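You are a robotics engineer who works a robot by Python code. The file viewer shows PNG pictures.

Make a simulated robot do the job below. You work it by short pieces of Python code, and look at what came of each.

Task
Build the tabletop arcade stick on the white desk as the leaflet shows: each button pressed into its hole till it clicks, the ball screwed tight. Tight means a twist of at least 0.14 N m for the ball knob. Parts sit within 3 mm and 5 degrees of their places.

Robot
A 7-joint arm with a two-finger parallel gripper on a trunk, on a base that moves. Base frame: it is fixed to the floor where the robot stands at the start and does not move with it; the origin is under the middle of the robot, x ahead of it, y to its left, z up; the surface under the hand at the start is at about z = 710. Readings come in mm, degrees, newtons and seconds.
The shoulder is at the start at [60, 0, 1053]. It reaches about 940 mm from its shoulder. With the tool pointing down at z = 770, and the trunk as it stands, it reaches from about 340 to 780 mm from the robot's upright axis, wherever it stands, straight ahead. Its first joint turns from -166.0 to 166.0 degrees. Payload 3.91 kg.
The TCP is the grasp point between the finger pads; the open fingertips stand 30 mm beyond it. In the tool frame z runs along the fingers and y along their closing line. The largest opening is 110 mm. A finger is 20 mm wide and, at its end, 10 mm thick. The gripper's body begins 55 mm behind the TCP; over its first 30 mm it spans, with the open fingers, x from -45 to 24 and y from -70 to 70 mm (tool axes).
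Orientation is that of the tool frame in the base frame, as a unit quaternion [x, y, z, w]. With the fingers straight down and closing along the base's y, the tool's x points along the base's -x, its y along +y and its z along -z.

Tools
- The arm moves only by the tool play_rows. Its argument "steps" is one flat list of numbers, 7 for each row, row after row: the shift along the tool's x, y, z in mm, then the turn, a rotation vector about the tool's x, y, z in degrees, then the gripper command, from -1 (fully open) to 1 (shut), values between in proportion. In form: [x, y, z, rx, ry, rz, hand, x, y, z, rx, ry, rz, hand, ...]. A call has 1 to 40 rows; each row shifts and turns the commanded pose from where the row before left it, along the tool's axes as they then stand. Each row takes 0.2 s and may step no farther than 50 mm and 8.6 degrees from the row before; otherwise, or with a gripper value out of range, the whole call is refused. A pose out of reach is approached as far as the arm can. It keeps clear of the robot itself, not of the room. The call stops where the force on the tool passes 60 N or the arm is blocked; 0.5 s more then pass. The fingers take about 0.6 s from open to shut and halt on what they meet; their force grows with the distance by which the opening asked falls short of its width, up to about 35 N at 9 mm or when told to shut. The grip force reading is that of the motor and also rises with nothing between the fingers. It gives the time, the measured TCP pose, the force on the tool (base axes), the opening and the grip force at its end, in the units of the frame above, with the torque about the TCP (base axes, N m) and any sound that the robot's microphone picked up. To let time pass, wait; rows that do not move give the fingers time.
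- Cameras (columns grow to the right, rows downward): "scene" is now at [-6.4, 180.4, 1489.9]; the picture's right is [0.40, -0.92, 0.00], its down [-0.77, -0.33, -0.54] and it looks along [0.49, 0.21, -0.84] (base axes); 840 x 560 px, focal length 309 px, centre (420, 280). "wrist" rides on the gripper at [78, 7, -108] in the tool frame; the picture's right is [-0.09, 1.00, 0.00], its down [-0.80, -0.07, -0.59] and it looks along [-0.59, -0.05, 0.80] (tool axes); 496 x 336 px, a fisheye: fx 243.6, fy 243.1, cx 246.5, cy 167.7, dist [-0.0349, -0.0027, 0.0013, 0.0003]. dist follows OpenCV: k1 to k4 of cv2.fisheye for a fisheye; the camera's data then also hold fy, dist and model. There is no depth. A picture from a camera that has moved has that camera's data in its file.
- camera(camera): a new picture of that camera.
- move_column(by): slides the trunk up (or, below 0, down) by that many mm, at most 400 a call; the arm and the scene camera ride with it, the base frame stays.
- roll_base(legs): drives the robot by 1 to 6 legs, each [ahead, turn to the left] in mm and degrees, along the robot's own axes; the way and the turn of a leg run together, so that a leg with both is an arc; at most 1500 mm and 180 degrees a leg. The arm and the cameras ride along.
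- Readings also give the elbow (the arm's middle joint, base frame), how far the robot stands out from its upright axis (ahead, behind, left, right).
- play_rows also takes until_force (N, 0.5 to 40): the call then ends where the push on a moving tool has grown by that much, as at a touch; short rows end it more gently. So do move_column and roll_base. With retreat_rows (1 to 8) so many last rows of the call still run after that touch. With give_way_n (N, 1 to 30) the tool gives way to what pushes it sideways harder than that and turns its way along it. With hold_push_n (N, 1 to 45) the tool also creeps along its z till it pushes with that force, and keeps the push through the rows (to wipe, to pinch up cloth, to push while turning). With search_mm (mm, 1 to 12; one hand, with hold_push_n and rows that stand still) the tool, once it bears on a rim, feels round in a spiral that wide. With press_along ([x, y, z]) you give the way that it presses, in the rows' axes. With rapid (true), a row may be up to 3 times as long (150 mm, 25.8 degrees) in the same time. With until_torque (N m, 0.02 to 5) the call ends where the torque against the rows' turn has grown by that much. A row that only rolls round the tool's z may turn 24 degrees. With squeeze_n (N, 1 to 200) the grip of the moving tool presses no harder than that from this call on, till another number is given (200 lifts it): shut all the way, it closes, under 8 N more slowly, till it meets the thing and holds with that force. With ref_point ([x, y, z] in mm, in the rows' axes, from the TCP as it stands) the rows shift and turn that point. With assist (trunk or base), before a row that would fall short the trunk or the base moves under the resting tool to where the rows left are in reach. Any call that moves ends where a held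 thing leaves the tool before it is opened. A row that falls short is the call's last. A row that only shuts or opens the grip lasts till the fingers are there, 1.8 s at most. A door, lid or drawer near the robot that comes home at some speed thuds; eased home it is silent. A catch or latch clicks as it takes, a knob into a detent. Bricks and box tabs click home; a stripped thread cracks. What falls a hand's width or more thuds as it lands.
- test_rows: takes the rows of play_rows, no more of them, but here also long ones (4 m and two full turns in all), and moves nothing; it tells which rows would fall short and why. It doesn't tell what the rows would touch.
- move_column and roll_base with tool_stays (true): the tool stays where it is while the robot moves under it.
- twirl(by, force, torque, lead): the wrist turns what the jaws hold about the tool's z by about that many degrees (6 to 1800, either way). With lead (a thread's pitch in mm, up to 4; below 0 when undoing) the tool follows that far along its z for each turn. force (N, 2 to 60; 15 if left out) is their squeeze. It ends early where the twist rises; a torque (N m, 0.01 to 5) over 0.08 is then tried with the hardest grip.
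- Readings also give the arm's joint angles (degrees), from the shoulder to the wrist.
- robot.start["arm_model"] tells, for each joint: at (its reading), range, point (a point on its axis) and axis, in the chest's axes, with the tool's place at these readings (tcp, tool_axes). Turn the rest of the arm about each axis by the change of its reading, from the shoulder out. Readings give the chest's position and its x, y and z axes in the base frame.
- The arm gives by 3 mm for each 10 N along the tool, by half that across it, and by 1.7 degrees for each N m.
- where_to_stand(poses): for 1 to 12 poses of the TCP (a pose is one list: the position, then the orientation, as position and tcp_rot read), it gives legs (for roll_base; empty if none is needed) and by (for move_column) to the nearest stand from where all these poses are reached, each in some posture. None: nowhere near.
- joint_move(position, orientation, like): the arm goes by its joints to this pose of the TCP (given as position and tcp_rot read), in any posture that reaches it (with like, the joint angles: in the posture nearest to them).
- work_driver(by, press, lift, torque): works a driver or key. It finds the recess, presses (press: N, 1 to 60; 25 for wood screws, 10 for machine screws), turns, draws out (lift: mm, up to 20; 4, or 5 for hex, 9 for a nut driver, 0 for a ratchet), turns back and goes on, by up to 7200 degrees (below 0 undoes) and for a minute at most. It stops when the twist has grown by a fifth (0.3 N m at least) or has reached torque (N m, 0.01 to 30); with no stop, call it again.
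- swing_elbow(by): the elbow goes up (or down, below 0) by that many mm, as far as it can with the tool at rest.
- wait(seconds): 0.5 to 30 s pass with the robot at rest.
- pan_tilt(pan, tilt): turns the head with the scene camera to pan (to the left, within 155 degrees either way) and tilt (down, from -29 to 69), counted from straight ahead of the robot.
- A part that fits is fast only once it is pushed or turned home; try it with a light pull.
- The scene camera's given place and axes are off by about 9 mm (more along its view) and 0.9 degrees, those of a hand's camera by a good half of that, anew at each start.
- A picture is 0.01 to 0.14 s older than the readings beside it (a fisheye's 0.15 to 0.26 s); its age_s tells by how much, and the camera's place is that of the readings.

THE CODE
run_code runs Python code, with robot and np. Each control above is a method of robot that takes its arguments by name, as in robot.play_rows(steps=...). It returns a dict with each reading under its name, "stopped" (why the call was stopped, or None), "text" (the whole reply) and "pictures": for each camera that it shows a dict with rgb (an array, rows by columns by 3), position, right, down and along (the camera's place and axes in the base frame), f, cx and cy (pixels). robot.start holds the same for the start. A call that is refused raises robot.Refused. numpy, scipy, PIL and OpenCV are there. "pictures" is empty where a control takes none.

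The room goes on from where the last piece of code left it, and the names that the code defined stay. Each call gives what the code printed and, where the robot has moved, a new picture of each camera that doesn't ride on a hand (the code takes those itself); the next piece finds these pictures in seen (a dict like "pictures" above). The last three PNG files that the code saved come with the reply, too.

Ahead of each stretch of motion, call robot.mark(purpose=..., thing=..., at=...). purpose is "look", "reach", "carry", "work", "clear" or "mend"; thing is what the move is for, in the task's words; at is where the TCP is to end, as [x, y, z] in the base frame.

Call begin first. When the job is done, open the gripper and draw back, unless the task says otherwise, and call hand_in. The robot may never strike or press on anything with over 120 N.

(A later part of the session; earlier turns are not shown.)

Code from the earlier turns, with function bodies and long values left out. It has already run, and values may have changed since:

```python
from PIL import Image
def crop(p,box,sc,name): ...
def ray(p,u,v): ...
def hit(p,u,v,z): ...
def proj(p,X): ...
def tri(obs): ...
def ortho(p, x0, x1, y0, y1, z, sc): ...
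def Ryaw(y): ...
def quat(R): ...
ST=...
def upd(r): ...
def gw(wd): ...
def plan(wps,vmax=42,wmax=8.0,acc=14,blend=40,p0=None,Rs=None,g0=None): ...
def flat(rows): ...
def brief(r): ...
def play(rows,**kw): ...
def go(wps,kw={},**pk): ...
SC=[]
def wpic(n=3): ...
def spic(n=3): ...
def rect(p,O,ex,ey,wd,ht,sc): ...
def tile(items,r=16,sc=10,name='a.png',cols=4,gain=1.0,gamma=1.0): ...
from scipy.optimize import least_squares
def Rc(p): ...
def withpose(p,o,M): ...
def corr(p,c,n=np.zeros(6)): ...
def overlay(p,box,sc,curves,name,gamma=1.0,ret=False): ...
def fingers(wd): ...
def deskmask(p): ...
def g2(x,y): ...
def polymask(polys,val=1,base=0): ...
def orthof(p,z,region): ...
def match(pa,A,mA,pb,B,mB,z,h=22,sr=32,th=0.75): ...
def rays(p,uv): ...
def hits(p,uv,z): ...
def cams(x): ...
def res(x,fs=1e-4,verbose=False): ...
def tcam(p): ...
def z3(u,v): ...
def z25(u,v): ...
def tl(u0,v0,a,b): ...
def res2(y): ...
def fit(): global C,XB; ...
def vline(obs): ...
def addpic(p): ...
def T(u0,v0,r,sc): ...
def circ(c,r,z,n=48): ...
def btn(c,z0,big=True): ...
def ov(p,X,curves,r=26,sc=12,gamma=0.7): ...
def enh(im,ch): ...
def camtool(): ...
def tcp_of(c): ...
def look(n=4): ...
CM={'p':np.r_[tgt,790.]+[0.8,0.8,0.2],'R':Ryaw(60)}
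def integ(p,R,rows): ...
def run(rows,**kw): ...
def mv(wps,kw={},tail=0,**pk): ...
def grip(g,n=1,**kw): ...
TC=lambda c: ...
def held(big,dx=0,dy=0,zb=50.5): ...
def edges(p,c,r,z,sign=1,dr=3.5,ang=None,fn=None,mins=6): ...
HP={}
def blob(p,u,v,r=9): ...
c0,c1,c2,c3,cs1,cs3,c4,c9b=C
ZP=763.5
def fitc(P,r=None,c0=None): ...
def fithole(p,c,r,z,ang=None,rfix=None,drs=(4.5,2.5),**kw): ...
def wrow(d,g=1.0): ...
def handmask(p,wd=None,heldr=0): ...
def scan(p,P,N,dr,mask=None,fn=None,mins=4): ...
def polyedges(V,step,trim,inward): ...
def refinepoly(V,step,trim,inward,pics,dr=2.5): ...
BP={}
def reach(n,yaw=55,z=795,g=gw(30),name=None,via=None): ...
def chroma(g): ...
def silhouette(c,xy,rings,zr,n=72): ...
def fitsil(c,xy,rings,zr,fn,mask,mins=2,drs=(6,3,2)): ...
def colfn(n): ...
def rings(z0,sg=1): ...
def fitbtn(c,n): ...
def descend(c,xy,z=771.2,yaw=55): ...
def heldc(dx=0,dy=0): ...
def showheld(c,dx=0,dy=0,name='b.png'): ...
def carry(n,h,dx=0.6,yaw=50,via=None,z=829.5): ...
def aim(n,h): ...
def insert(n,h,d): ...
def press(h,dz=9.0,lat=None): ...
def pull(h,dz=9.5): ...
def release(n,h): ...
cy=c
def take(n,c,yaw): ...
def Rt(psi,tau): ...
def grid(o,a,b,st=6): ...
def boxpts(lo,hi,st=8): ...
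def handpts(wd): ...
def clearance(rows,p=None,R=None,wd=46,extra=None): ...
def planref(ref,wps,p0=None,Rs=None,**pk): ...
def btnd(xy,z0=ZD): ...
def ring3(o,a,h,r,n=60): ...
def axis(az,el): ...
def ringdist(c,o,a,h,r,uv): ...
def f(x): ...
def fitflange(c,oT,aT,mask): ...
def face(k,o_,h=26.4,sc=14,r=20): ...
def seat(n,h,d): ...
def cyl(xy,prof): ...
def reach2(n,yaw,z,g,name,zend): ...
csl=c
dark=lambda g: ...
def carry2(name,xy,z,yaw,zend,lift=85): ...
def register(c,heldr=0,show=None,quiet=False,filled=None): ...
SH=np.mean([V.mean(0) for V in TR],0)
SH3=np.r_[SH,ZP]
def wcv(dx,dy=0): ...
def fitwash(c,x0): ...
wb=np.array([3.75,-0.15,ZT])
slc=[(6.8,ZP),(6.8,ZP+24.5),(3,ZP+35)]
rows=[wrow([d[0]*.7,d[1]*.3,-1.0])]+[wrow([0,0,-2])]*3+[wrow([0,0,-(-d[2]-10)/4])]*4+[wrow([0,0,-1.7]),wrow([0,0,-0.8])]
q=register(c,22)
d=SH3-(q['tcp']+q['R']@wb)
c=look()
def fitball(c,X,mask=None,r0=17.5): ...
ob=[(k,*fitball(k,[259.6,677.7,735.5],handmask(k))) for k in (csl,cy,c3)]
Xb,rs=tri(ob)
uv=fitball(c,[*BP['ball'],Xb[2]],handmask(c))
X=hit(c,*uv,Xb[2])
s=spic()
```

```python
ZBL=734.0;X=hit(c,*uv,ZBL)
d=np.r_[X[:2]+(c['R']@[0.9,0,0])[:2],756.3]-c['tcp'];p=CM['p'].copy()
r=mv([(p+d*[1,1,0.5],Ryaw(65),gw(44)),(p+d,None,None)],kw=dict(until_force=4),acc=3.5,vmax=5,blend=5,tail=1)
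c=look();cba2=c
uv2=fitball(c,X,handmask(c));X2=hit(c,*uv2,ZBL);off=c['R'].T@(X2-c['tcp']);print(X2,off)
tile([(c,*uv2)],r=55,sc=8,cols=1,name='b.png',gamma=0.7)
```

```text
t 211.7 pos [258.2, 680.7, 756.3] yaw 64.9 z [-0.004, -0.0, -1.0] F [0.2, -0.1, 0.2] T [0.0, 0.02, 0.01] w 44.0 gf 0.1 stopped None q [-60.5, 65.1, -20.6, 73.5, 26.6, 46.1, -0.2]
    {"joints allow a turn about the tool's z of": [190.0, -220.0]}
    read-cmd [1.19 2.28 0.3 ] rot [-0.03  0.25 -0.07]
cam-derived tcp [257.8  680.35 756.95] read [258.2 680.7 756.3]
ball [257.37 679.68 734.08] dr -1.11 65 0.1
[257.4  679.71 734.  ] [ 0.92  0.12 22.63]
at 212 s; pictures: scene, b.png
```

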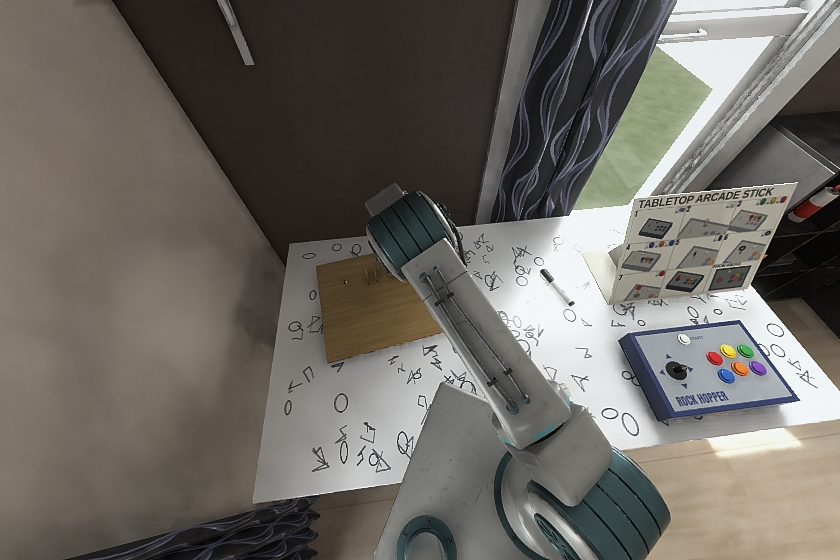

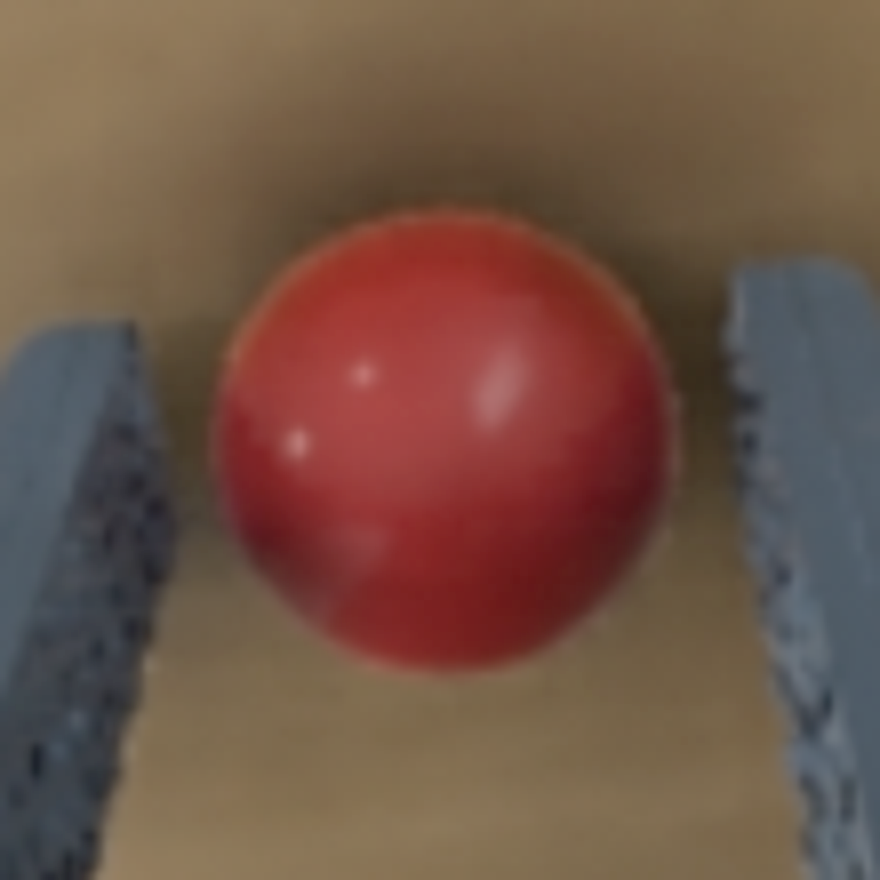

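```python
r=run([wrow([0,0,0],1)],squeeze_n=35)
c=look();cba3=c;uv3=fitball(TC(c),[0.5,0,23.4],handmask(c));print(uv2,uv3)
assert 31<r['width']<35.5 and np.linalg.norm(uv3-uv2)<3
bb=np.array([0.4,0,23.5]);t=SH-(Ryaw(60)@bb)[:2]
robot.mark(purpose='carry',thing='ball knob',at=[*map(float,t),836.])
p=CM['p'].copy()
r=mv([(p+[0,0,90],None,1),([*t,895],Ryaw(60),None),([*t,848],None,None)],blend=[50,38],acc=8,vmax=40,tail=2)
c=look();q=register(c,19);uv4=fitball(TC(c),bb,handmask(c));print(uv4);cba4=q
Image.fromarray(np.hstack([ov(TC(c),[0,0,32],[],r=55,sc=7),ov(q,q['tcp']+q['R']@[0,0,32],cyl(SH,slc),r=55,sc=7)])).save('b.png')
print(q['R'].T@(SH3+[0,0,35]-q['tcp']))
```

```text
t 212.5 pos [257.8, 680.8, 756.0] yaw 64.9 z [-0.004, -0.0, -1.0] F [-0.8, -0.9, 0.6] T [-0.01, 0.05, 0.01] w 33.0 gf 35.4 stopped None q [-60.5, 65.1, -20.6, 73.4, 26.6, 46.1, -0.1]
    {'mean force': [0.19, -0.13, 0.01], "joints allow a turn about the tool's z of": [190.0, -220.0]}
    read-cmd [ 0.79  2.38 -0.  ] rot [-0.03  0.25 -0.07]
cam-derived tcp [257.27 680.47 756.64] read [257.8 680.8 756. ]
ball [ 0.23 -0.29 23.22] dr -0.9 38 0.09
[238.81 139.94] [238.27 140.51]
t 218.4 pos [622.3, 35.8, 848.6] yaw 60.0 z [0.005, -0.001, -1.0] F [-0.5, -0.9, 0.1] T [0.02, -0.01, 0.0] w 33.0 gf 34.8 stopped None q [18.8, 37.8, -21.2, 114.4, 24.7, 31.8, -84.9]
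    {'mean force': [0.48, 0.22, -0.4], "joints allow a turn about the tool's z of": [290.0, -160.0]}
    read-cmd [-1.72  1.02  0.6 ] rot [-0.08 -0.31  0.  ]
cam-derived tcp [622.56  34.98 848.71] read [622.3  35.8 848.6]
register [-1.21  0.27 -0.66  0.01  0.03  0.1 ] n 155 mad 0.1 tcp [621.22  35.66 847.99]
ball [-0.25 -0.16 23.12] dr -0.68 38 0.2
[238.57 141.26]
[-0.17 -2.64 49.51]
at 218 s; pictures: scene, b.png
```

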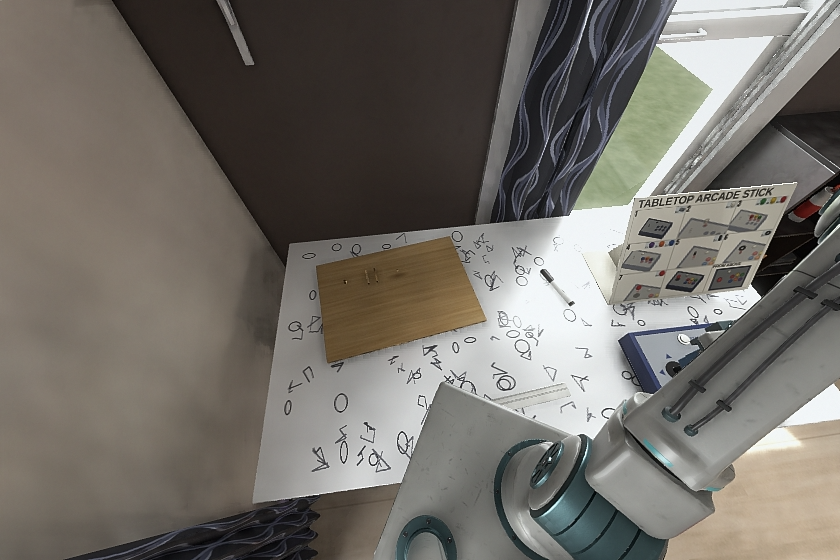

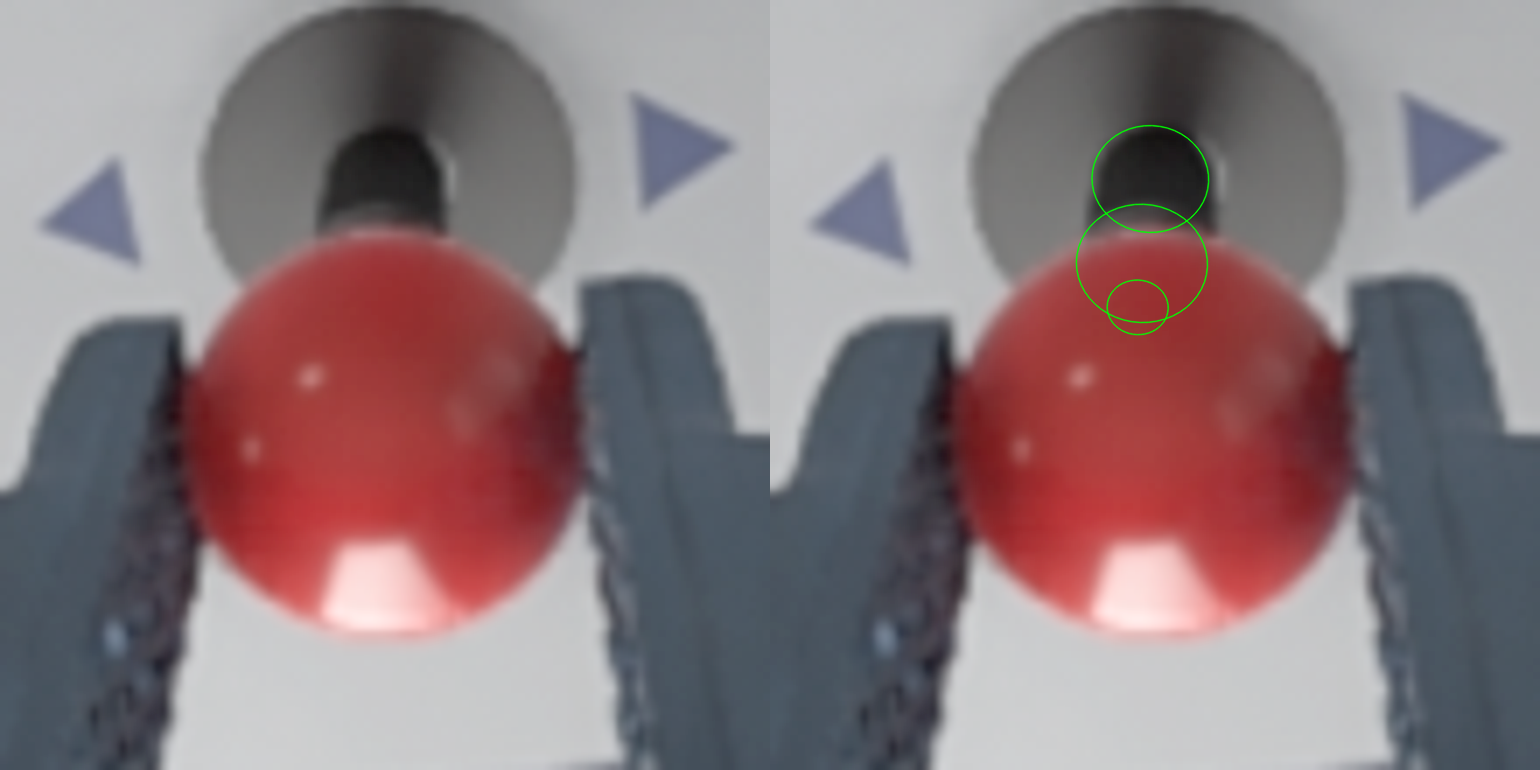

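```python
bh=np.array([0.0,-0.2,38.8]);TIP=SH3+[0,0,35]
d=TIP-(q['tcp']+q['R']@bh);print(d)
r=run([wrow([d[0]*.4,d[1]*.4,-2.5]),wrow([d[0]*.4,d[1]*.4,-3.5]),wrow([0,0,-2]),wrow([0,0,-0.3])],until_force=3)
c=look();q=register(c,19);d=TIP-(q['tcp']+q['R']@bh);print(d)
Image.fromarray(np.hstack([ov(TC(c),[0,0,40],[],r=55,sc=7),ov(q,q['tcp']+q['R']@[0,0,40],cyl(SH,slc),r=55,sc=7)])).save('b.png')
s=spic();tile([(s,397,272)],r=25,sc=12,cols=1,name='a.png')
```

```text
[  2.25  -1.08 -10.69]
t 219.7 pos [624.6, 35.1, 839.7] yaw 60.0 z [0.005, -0.001, -1.0] F [-0.3, 0.6, 0.0] T [-0.04, -0.01, -0.02] w 33.0 gf 34.4 stopped None q [19.6, 39.1, -20.5, 113.8, 25.1, 31.1, -85.3]
    {"joints allow a turn about the tool's z of": [290.0, -160.0]}
    read-cmd [-1.22  1.18  0.  ] rot [-0.08 -0.31  0.  ]
cam-derived tcp [624.41  35.29 840.04] read [624.6  35.1 839.7]
register [-0.82 -0.77  0.73 -0.01 -0.    0.14] n 149 mad 0.1 tcp [623.68  34.42 840.6 ]
[-0.23  0.17 -3.3 ]
at 220 s; pictures: scene, b.png, a.png
```

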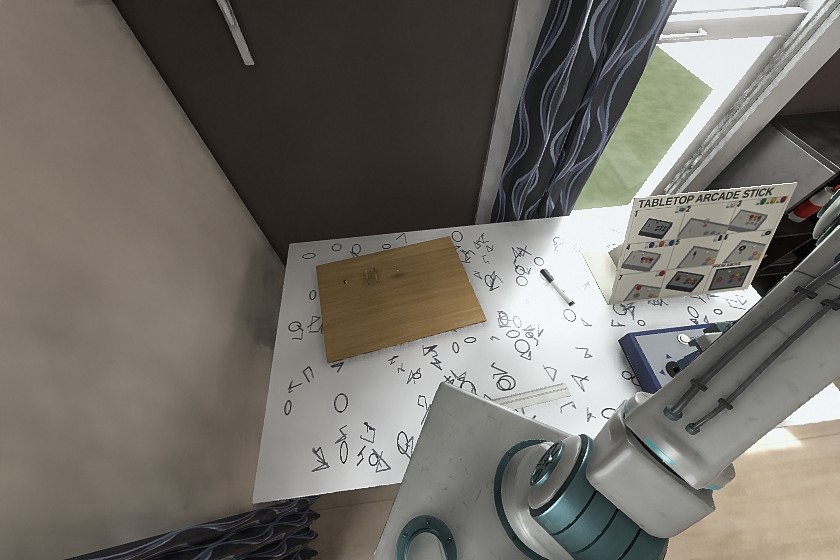

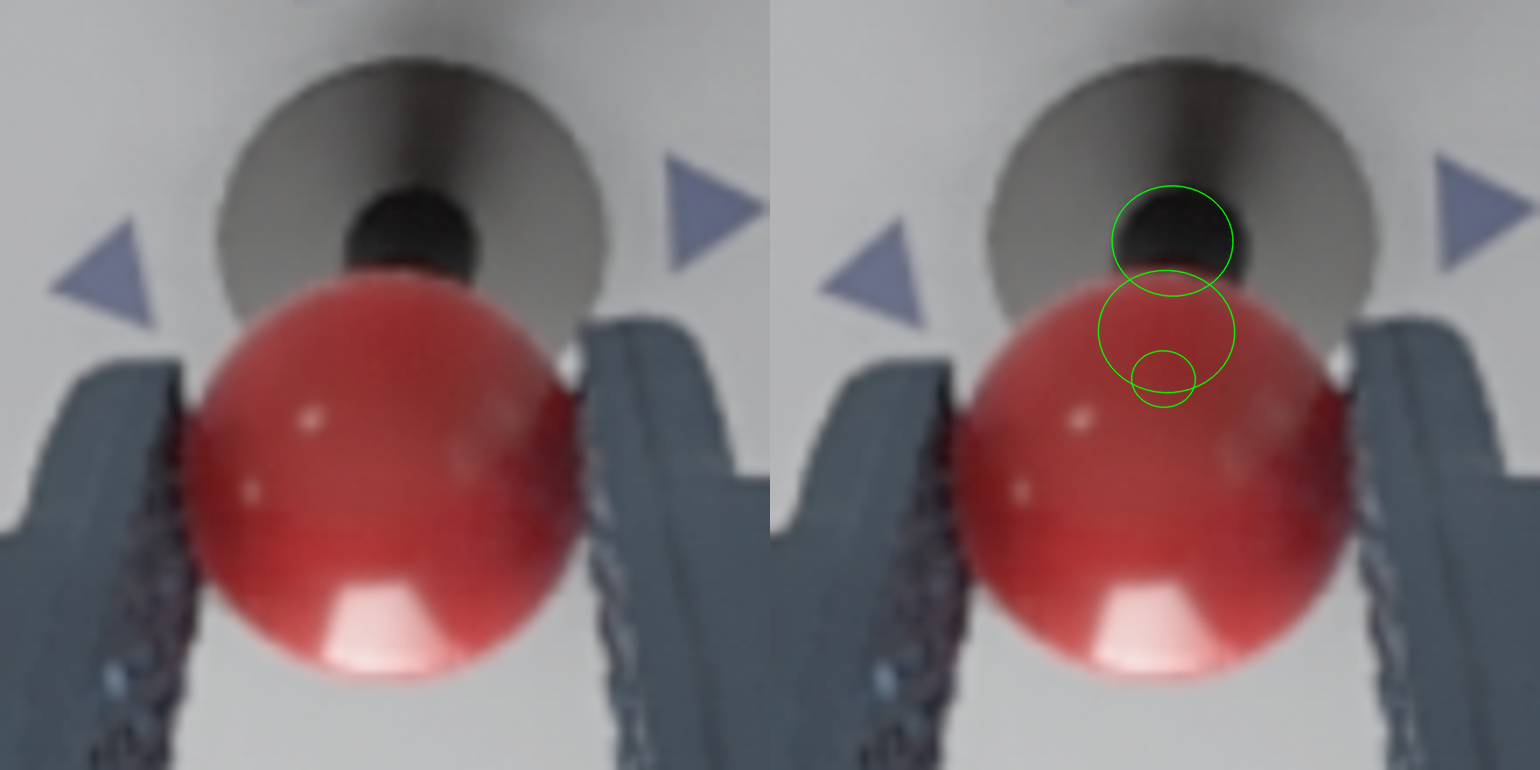

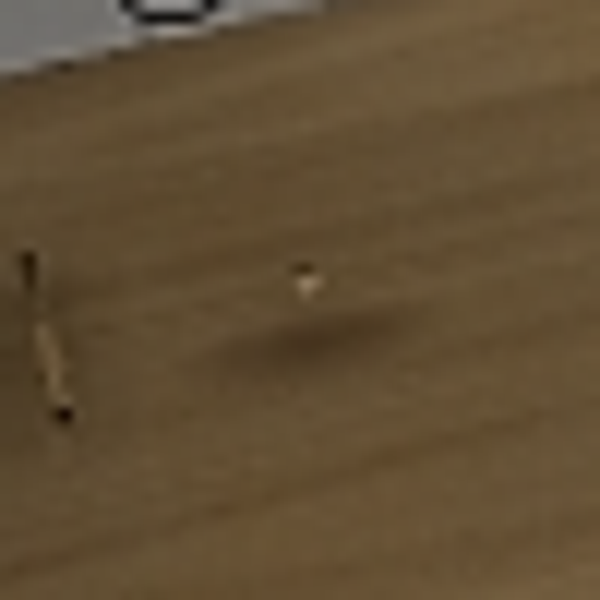

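```python
robot.mark(purpose='work',thing='ball knob',at=[*map(float,SH),828.])
cm0=CM['p'].copy()
r=run([wrow([0,0,-1.3])]*9,until_force=4)
if r['stopped']: CM['p'][:2]=cm0[:2]
print(r['text'])
c=look();q=register(c,19);d=TIP-(q['tcp']+q['R']@bh);print(d);print(fitball(TC(c),bb,handmask(c)))
Image.fromarray(np.hstack([ov(TC(c),[0,0,40],[],r=55,sc=7),ov(q,q['tcp']+q['R']@[0,0,40],cyl(SH,slc),r=55,sc=7)])).save('b.png')
```

```text
t 221.4 pos [624.7, 36.1, 832.3] yaw 60.0 z [0.001, -0.002, -1.0] F [-0.2, -0.1, 1.0] T [0.07, 0.06, 0.01] w 33.0 gf 35.1 stopped stopped in row 6: the force on the tool changed by as much as was asked; the commanded pose now lies on the row's line, as far along as the tool got q [20.0, 39.8, -19.9, 113.8, 25.5, 30.5, -85.6]
    {"joints allow a turn about the tool's z of": [290.0, -160.0], 'stopped in row 6': "the force on the tool changed by as much as was asked; the commanded pose now lies on the row's line, as far along as the tool got"}

    read-cmd [-0.03 -0.02  0.3 ] rot [-0.1  -0.06  0.  ]
time_s: 221.4
position: [624.7, 36.1, 832.3]
tcp_rot: [-0.5, 0.866, -0.001, 0.0]
ft_force: [-0.2, -0.1, 1.0]
torque: [0.07, 0.06, 0.01]
width: 33.0
grasp_force: 35.1
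joint angles: [20.0, 39.8, -19.9, 113.8, 25.5, 30.5, -85.6]
elbow: [429.3, 110.7, 1321.7]
joints allow a turn about the tool's z of: [290.0, -160.0]
trunk travel left (down, up): [-498.0, 112.0]
robot x, y, heading: [110.1, 35.8, 32.3]
stands out: [491.0, 256.0, 269.0, 333.0]
chest position: [111.2, 32.3, 1052.9]
chest axes: [[0.8442, 0.5361, 0.0], [-0.5361, 0.8442, 0.0], [0.0, 0.0, 1.0]]
head pan, tilt: [23.3, 57.5]
stopped in row 6: the force on the tool changed by as much as was asked; the commanded pose now lies on the row's line, as far along as the tool got
cam-derived tcp [625.54  34.32 832.84] read [624.7  36.1 832.3]
register [-1.6  -0.92  0.71 -0.02 -0.    0.17] n 137 mad 0.09 tcp [623.52  34.29 833.27]
[0.07 0.3  4.03]
ball [-0.06  0.13 23.25] dr -0.64 39 0.32
[239.02 140.85]
at 221 s; pictures: scene, b.png
```

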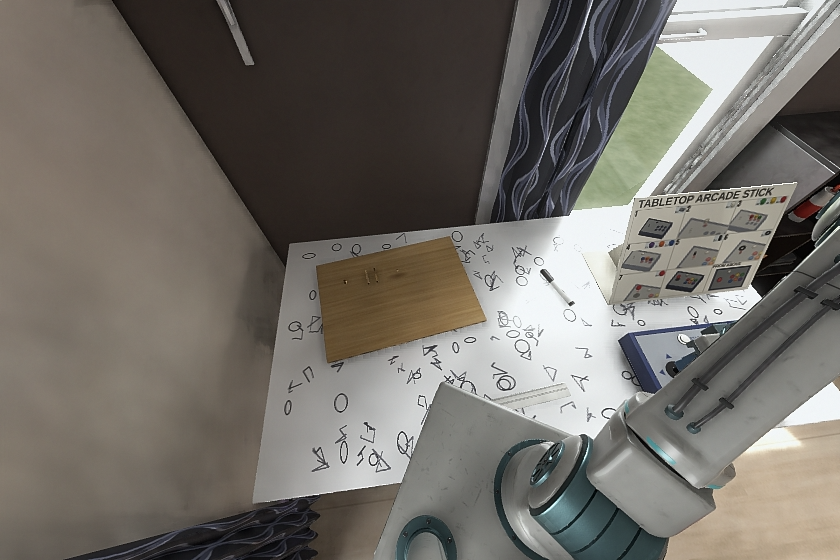

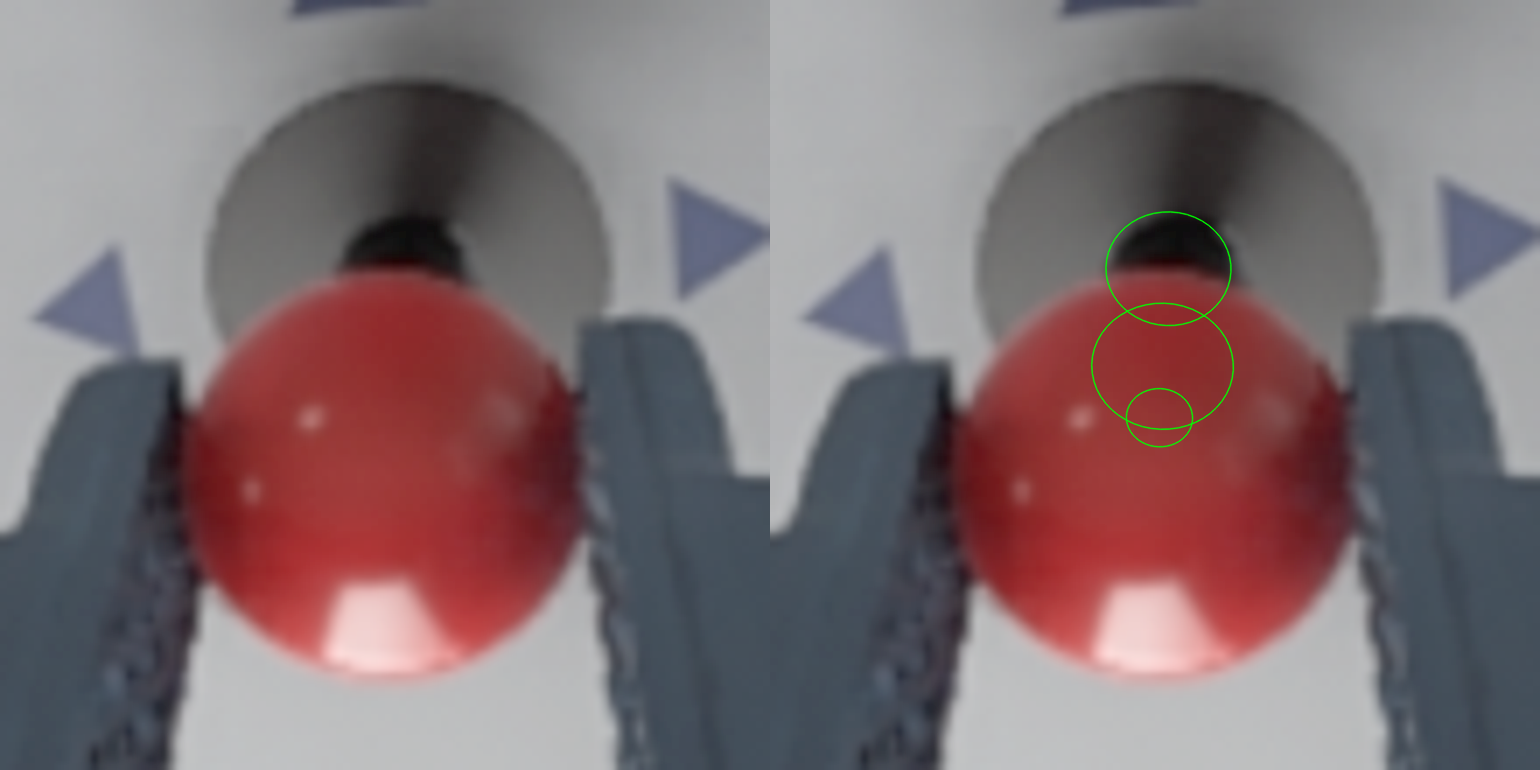

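```python
r=run([wrow([0,0,-1.2])],squeeze_n=200)
r=upd(robot.twirl(by=360,force=20,torque=0.2,lead=1.0));print(r['text'])
def ballz():
    c=look();q=register(c,19)
    u=fitball(q,[*SH,808],handmask(q));D=ray(q,*u);o=q['position'];t=(SH-o[:2])@D[:2]/(D[:2]@D[:2]);X=o+t*D;print('ball over panel',X-SH3,'tool-shaft',(q['tcp']+q['R']@[0,0,23])[:2]-SH)
    Image.fromarray(np.hstack([ov(TC(c),[0,0,40],[],r=55,sc=7),ov(q,q['tcp']+q['R']@[0,0,40],cyl(SH,slc),r=55,sc=7)])).save('b.png');return q
print('before',833.27-23.25-ZP)
q=ballz()
```

```text
t 221.8 pos [624.7, 36.1, 832.3] yaw 60.0 z [0.002, -0.003, -1.0] F [-1.6, 0.4, 3.0] T [0.05, 0.15, 0.02] w 33.0 gf 35.4 stopped None q [20.1, 39.8, -19.9, 113.8, 25.5, 30.5, -85.6]
    {"joints allow a turn about the tool's z of": [290.0, -160.0]}
    read-cmd [-1.12  2.18  1.5 ] rot [-0.2  -0.11  0.  ]
time_s: 234.3
position: [623.9, 35.1, 832.7]
tcp_rot: [0.868, 0.497, 0.0, -0.002]
ft_force: [-0.1, -0.4, 0.0]
mean force: [-0.02, -0.09, 0.26]
torque: [0.03, 0.04, -0.03]
width: 51.5
grasp_force: 0.1
joint angles: [0.7, 49.0, -45.8, 113.6, 54.2, 42.1, 72.1]
elbow: [431.5, 201.5, 1285.1]
trunk travel left (down, up): [-498.0, 112.0]
robot x, y, heading: [110.1, 35.8, 32.3]
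stands out: [533.0, 256.0, 269.0, 333.0]
chest position: [111.2, 32.6, 1053.0]
chest axes: [[0.8441, 0.5361, -0.0002], [-0.5361, 0.8441, -0.0002], [0.0001, 0.0003, 1.0]]
head pan, tilt: [23.3, 57.5]
fingers rolled: 360.0
strokes: 3
before 46.51999999999998
cam-derived tcp [624.41  35.32 832.25] read [623.9  35.1 832.7]
register [ 0.14 -1.1  -0.4  -0.   -0.02 -0.01] n 133 mad 0.09 tcp [624.3   34.11 832.08]
ball [624.58  35.13 807.42] dr -0.01 72 0.39
ball over panel [ 0.11 -0.09 42.09] tool-shaft [ 0.46 -0.25]
at 234 s; pictures: scene, b.png
```

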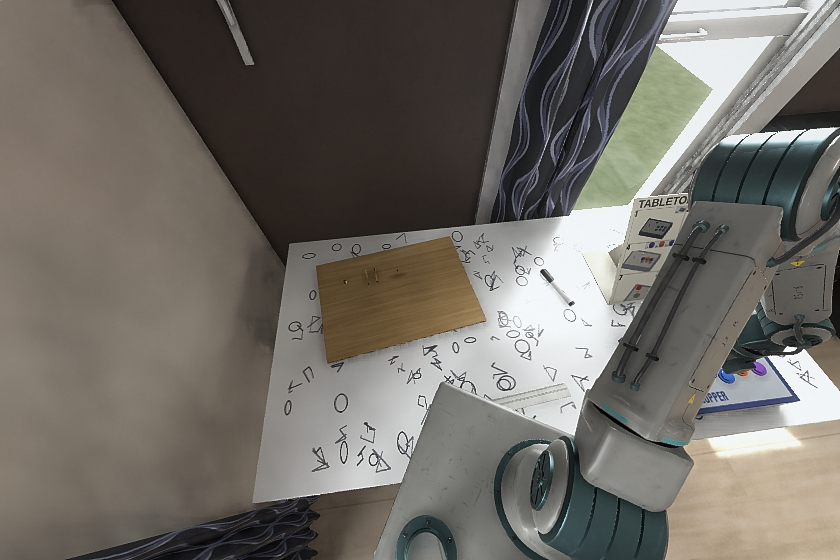

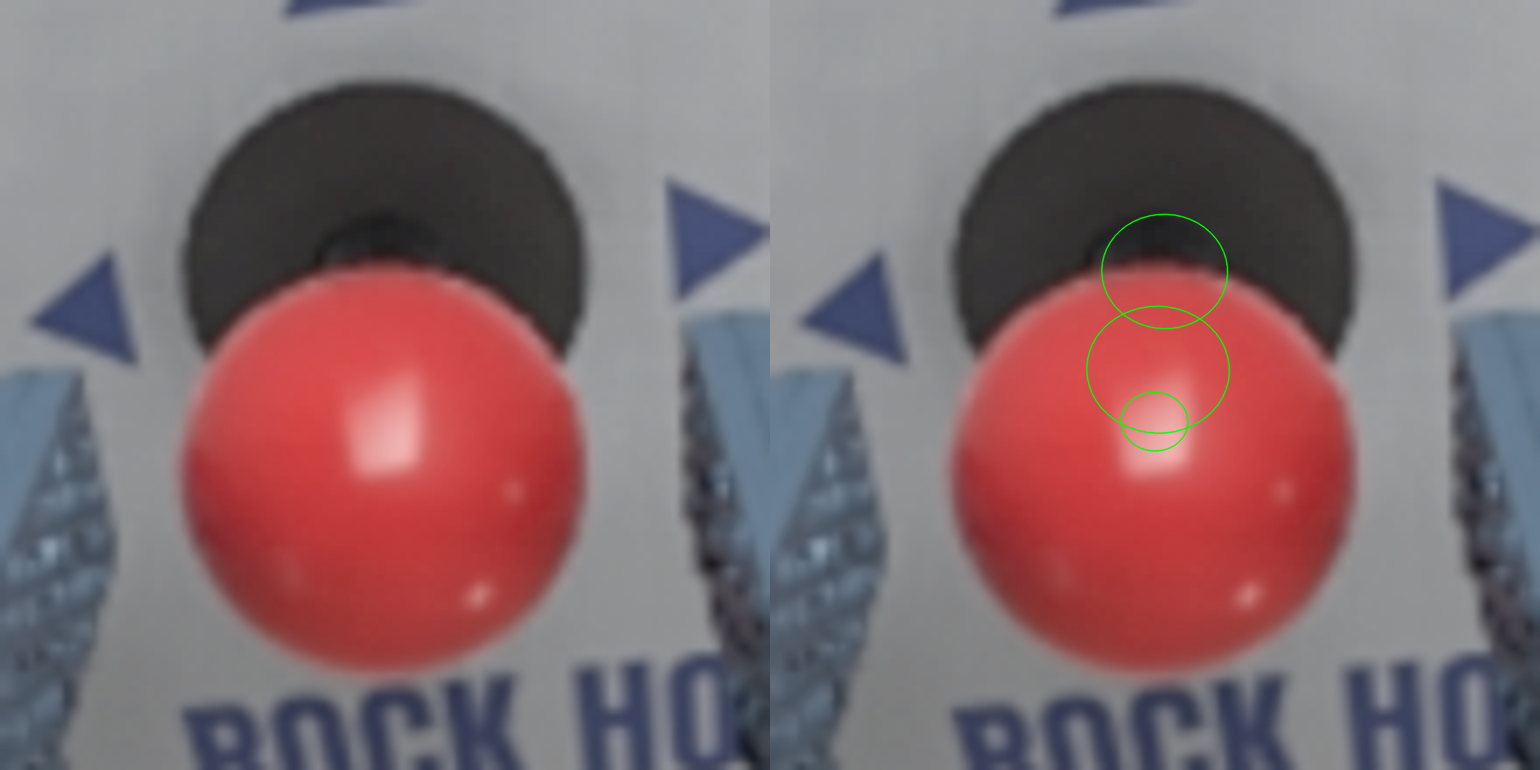

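```python
r=upd(robot.twirl(by=1800,force=20,torque=0.2,lead=1.0));print(r['text'])
q=ballz()
```

```text
time_s: 284.3
position: [623.2, 34.5, 828.4]
tcp_rot: [0.476, 0.88, -0.001, -0.002]
ft_force: [-0.1, 0.1, -0.5]
mean force: [-0.02, 0.44, 0.07]
torque: [0.02, -0.03, 0.01]
width: 51.4
grasp_force: 0.2
joint angles: [19.5, 40.7, -20.7, 113.5, 26.8, 30.6, 30.4]
elbow: [432.9, 112.5, 1320.3]
trunk travel left (down, up): [-498.0, 112.0]
robot x, y, heading: [110.0, 35.8, 32.3]
stands out: [492.0, 256.0, 269.0, 332.0]
chest position: [111.2, 32.3, 1053.0]
chest axes: [[0.8443, 0.5359, -0.0001], [-0.5359, 0.8443, 0.0], [0.0001, 0.0, 1.0]]
head pan, tilt: [23.3, 57.5]
fingers rolled: 1068.0
strokes: 9
stopped: the twist at the wrist rose to the torque asked for
cam-derived tcp [624.03  34.82 827.09] read [623.2  34.5 828.4]
register [ 0.47 -0.16  0.41  0.   -0.   -0.02] n 144 mad 0.07 tcp [624.09  34.51 828.15]
ball [623.27  36.07 807.  ] dr -0.92 72 0.23
ball over panel [ 0.15  0.07 40.49] tool-shaft [0.18 0.09]
at 284 s; pictures: scene, b.png
```

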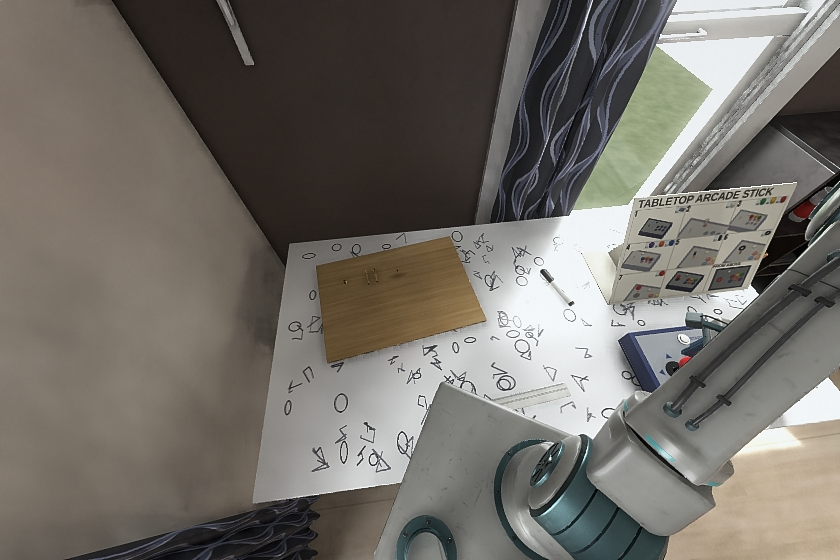

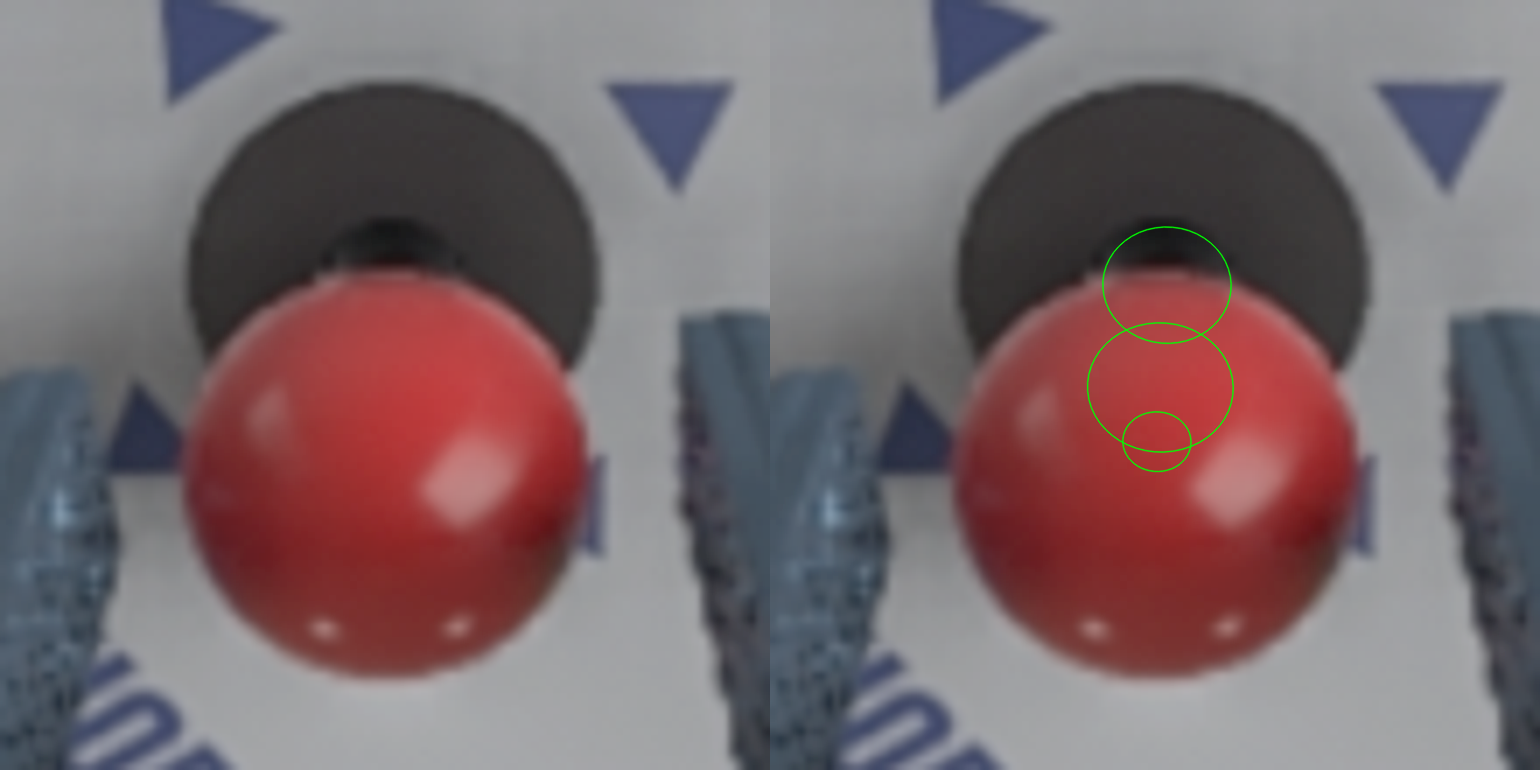

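```python
CM['p']=ST['pos'].copy();CM['R']=ST['R'].copy();ST['g']=gw(52)
p=CM['p'].copy();end=np.array([560,95,960.])
robot.mark(purpose='clear',thing='ball knob',at=[*map(float,end)])
r=mv([(p+[0,0,60],None,gw(75)),(end,Ryaw(-35),-1)],blend=25,acc=10,tail=1)
c=look();q=register(c);s=spic()
crop(c,(90,0,400,215),4,'a.png');crop(s,(520,170,840,440),4,'b.png')
for n,h in dict(red='t1',yellow='t2',green='t3',blue='b1',orange='b2',purple='b3').items():
    xy=fitsil(q,HP[h],[(16.5,ZP),(16.5,ZP+3.4),(12.5,ZP+7.4)],ZP+2,colfn(n),handmask(q),drs=(3,2));print(n,xy-HP[h])
u=fitball(q,[*SH,804.5],handmask(q));print(hit(q,*u,804.5)[:2]-SH)
Image.fromarray(np.vstack([SC[2]['rgb'][170:450,240:840],s['rgb'][170:450,240:840]])).resize((1200,1120),Image.LANCZOS).save('c.png')
```

```text
t 286.5 pos [559.2, 94.0, 959.3] yaw -34.6 z [0.005, -0.006, -1.0] F [-1.0, 0.1, -0.1] T [0.01, -0.04, 0.01] w 108.8 gf 0.0 stopped None q [6.5, 17.7, -24.5, 123.4, 10.9, 40.7, 28.7]
    {"joints allow a turn about the tool's z of": [190.0, -270.0]}
    read-cmd [-0.8 -1.  -0.7] rot [-0.32 -0.26  0.45]
cam-derived tcp [559.27  93.75 959.15] read [559.2  94.  959.3]
register [ 1.18 -0.11 -1.5   0.03  0.01 -0.38] n 175 mad 0.23 tcp [560.42  93.77 957.72]
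fit [724.23   0.41] dr -0.88 n 41 mad 0.16
red [-0.14  0.26]
fit [767.04  -9.05] dr 0.0 n 0 mad 0.0
yellow [0. 0.]
fit [802.3  -32.25] dr 0.0 n 0 mad 0.0
green [0. 0.]
fit [705.07 -36.65] dr -0.65 n 27 mad 0.23
blue [0.37 0.25]
fit [747.3 -46. ] dr 0.0 n 0 mad 0.0
orange [0. 0.]
fit [782.5 -69.2] dr 0.0 n 0 mad 0.0
purple [0. 0.]
ball [623.16  35.66 803.68] dr -0.13 72 0.51
[-1.02  1.57]
at 286 s; pictures: scene, a.png, b.png, c.png
```

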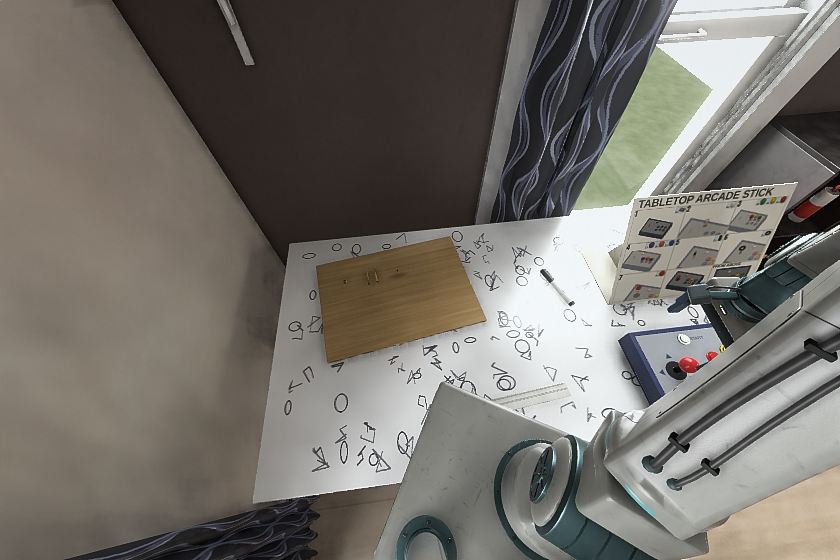

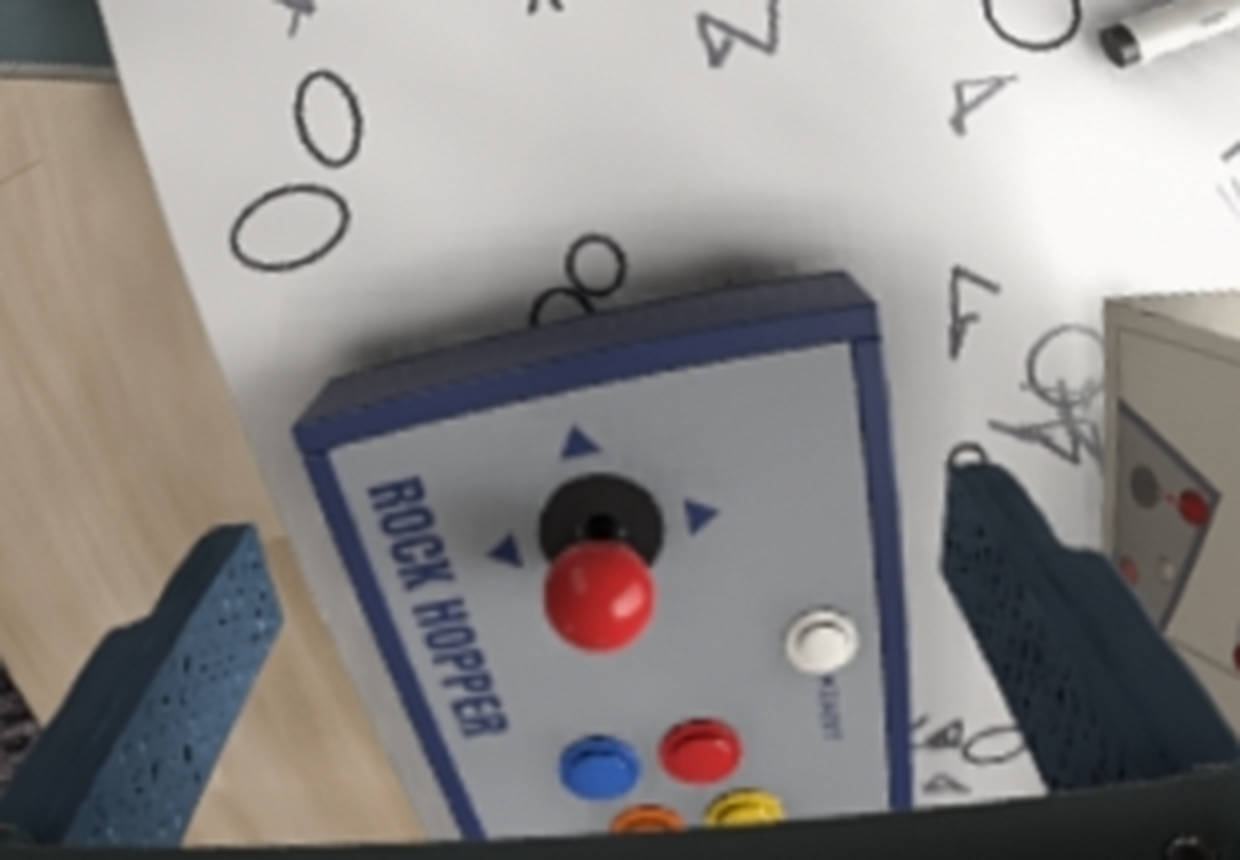

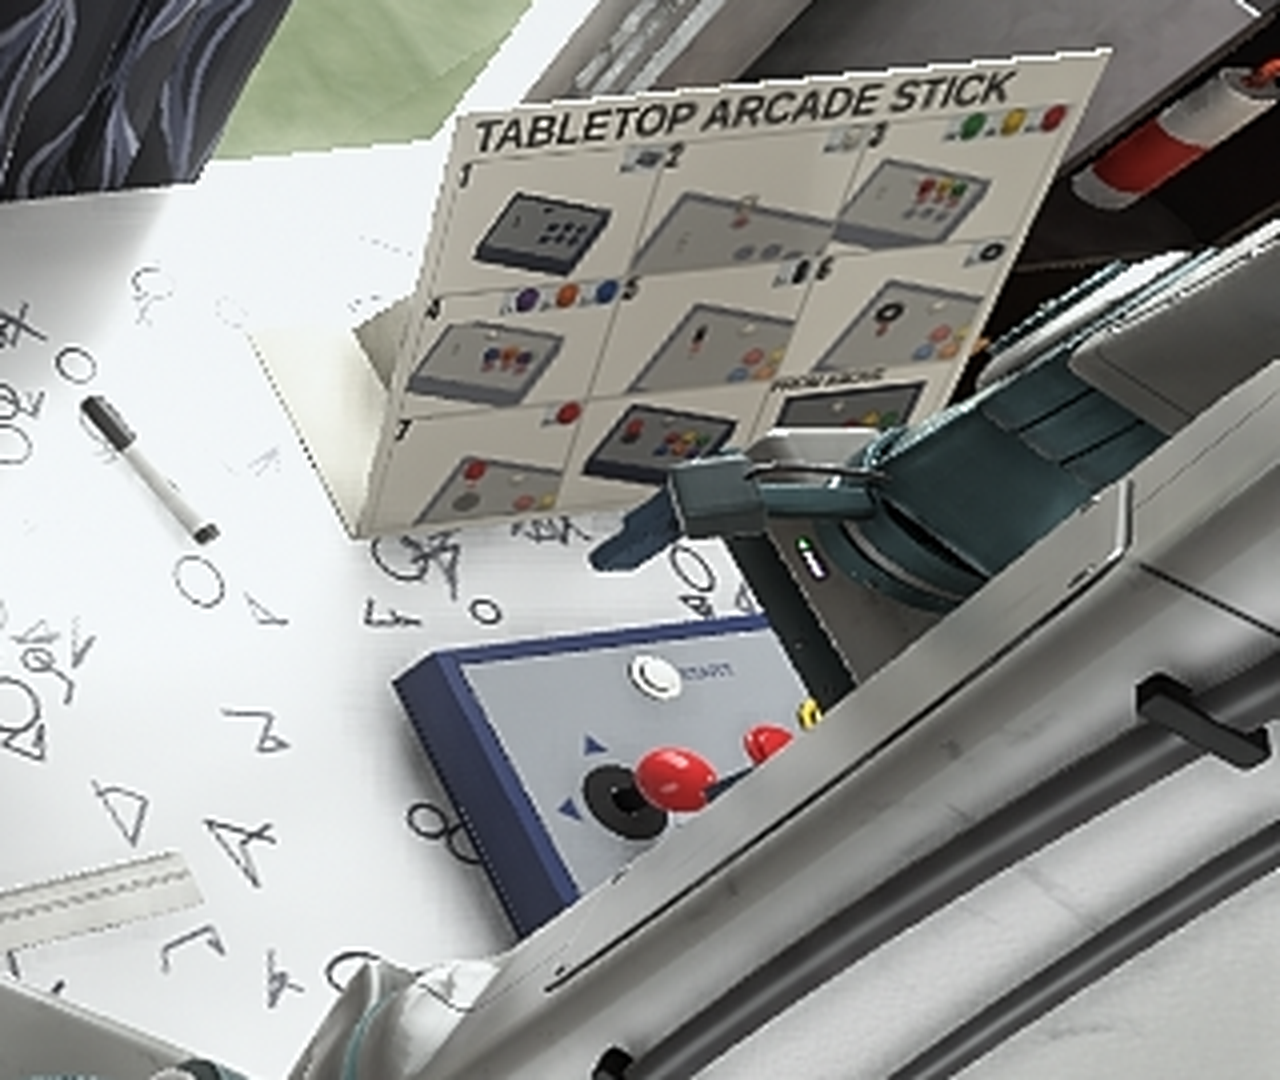

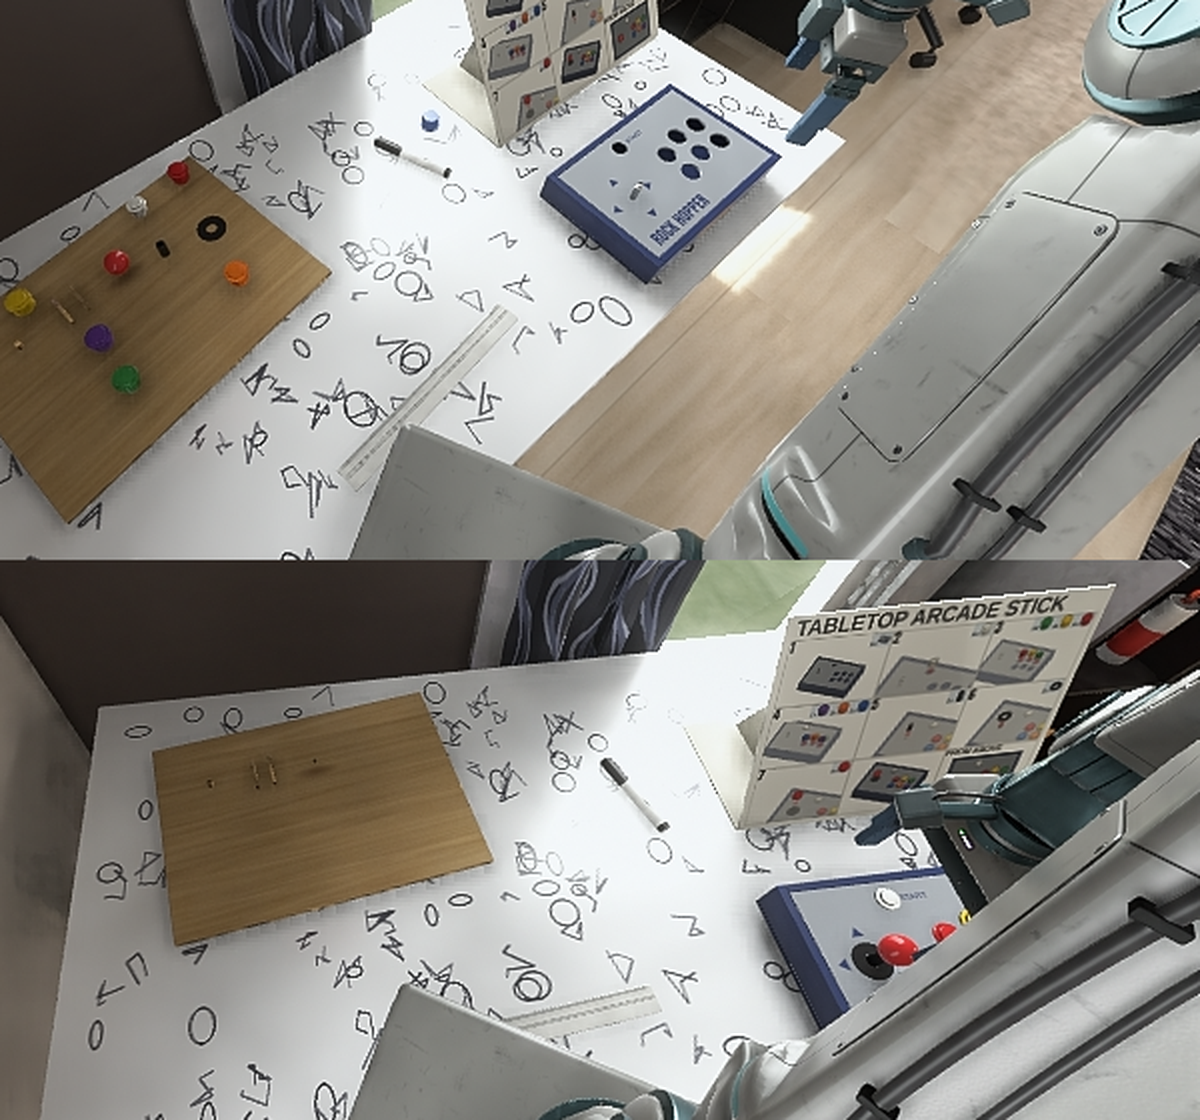

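Request:
hand_in()

```text
Handed in.
```

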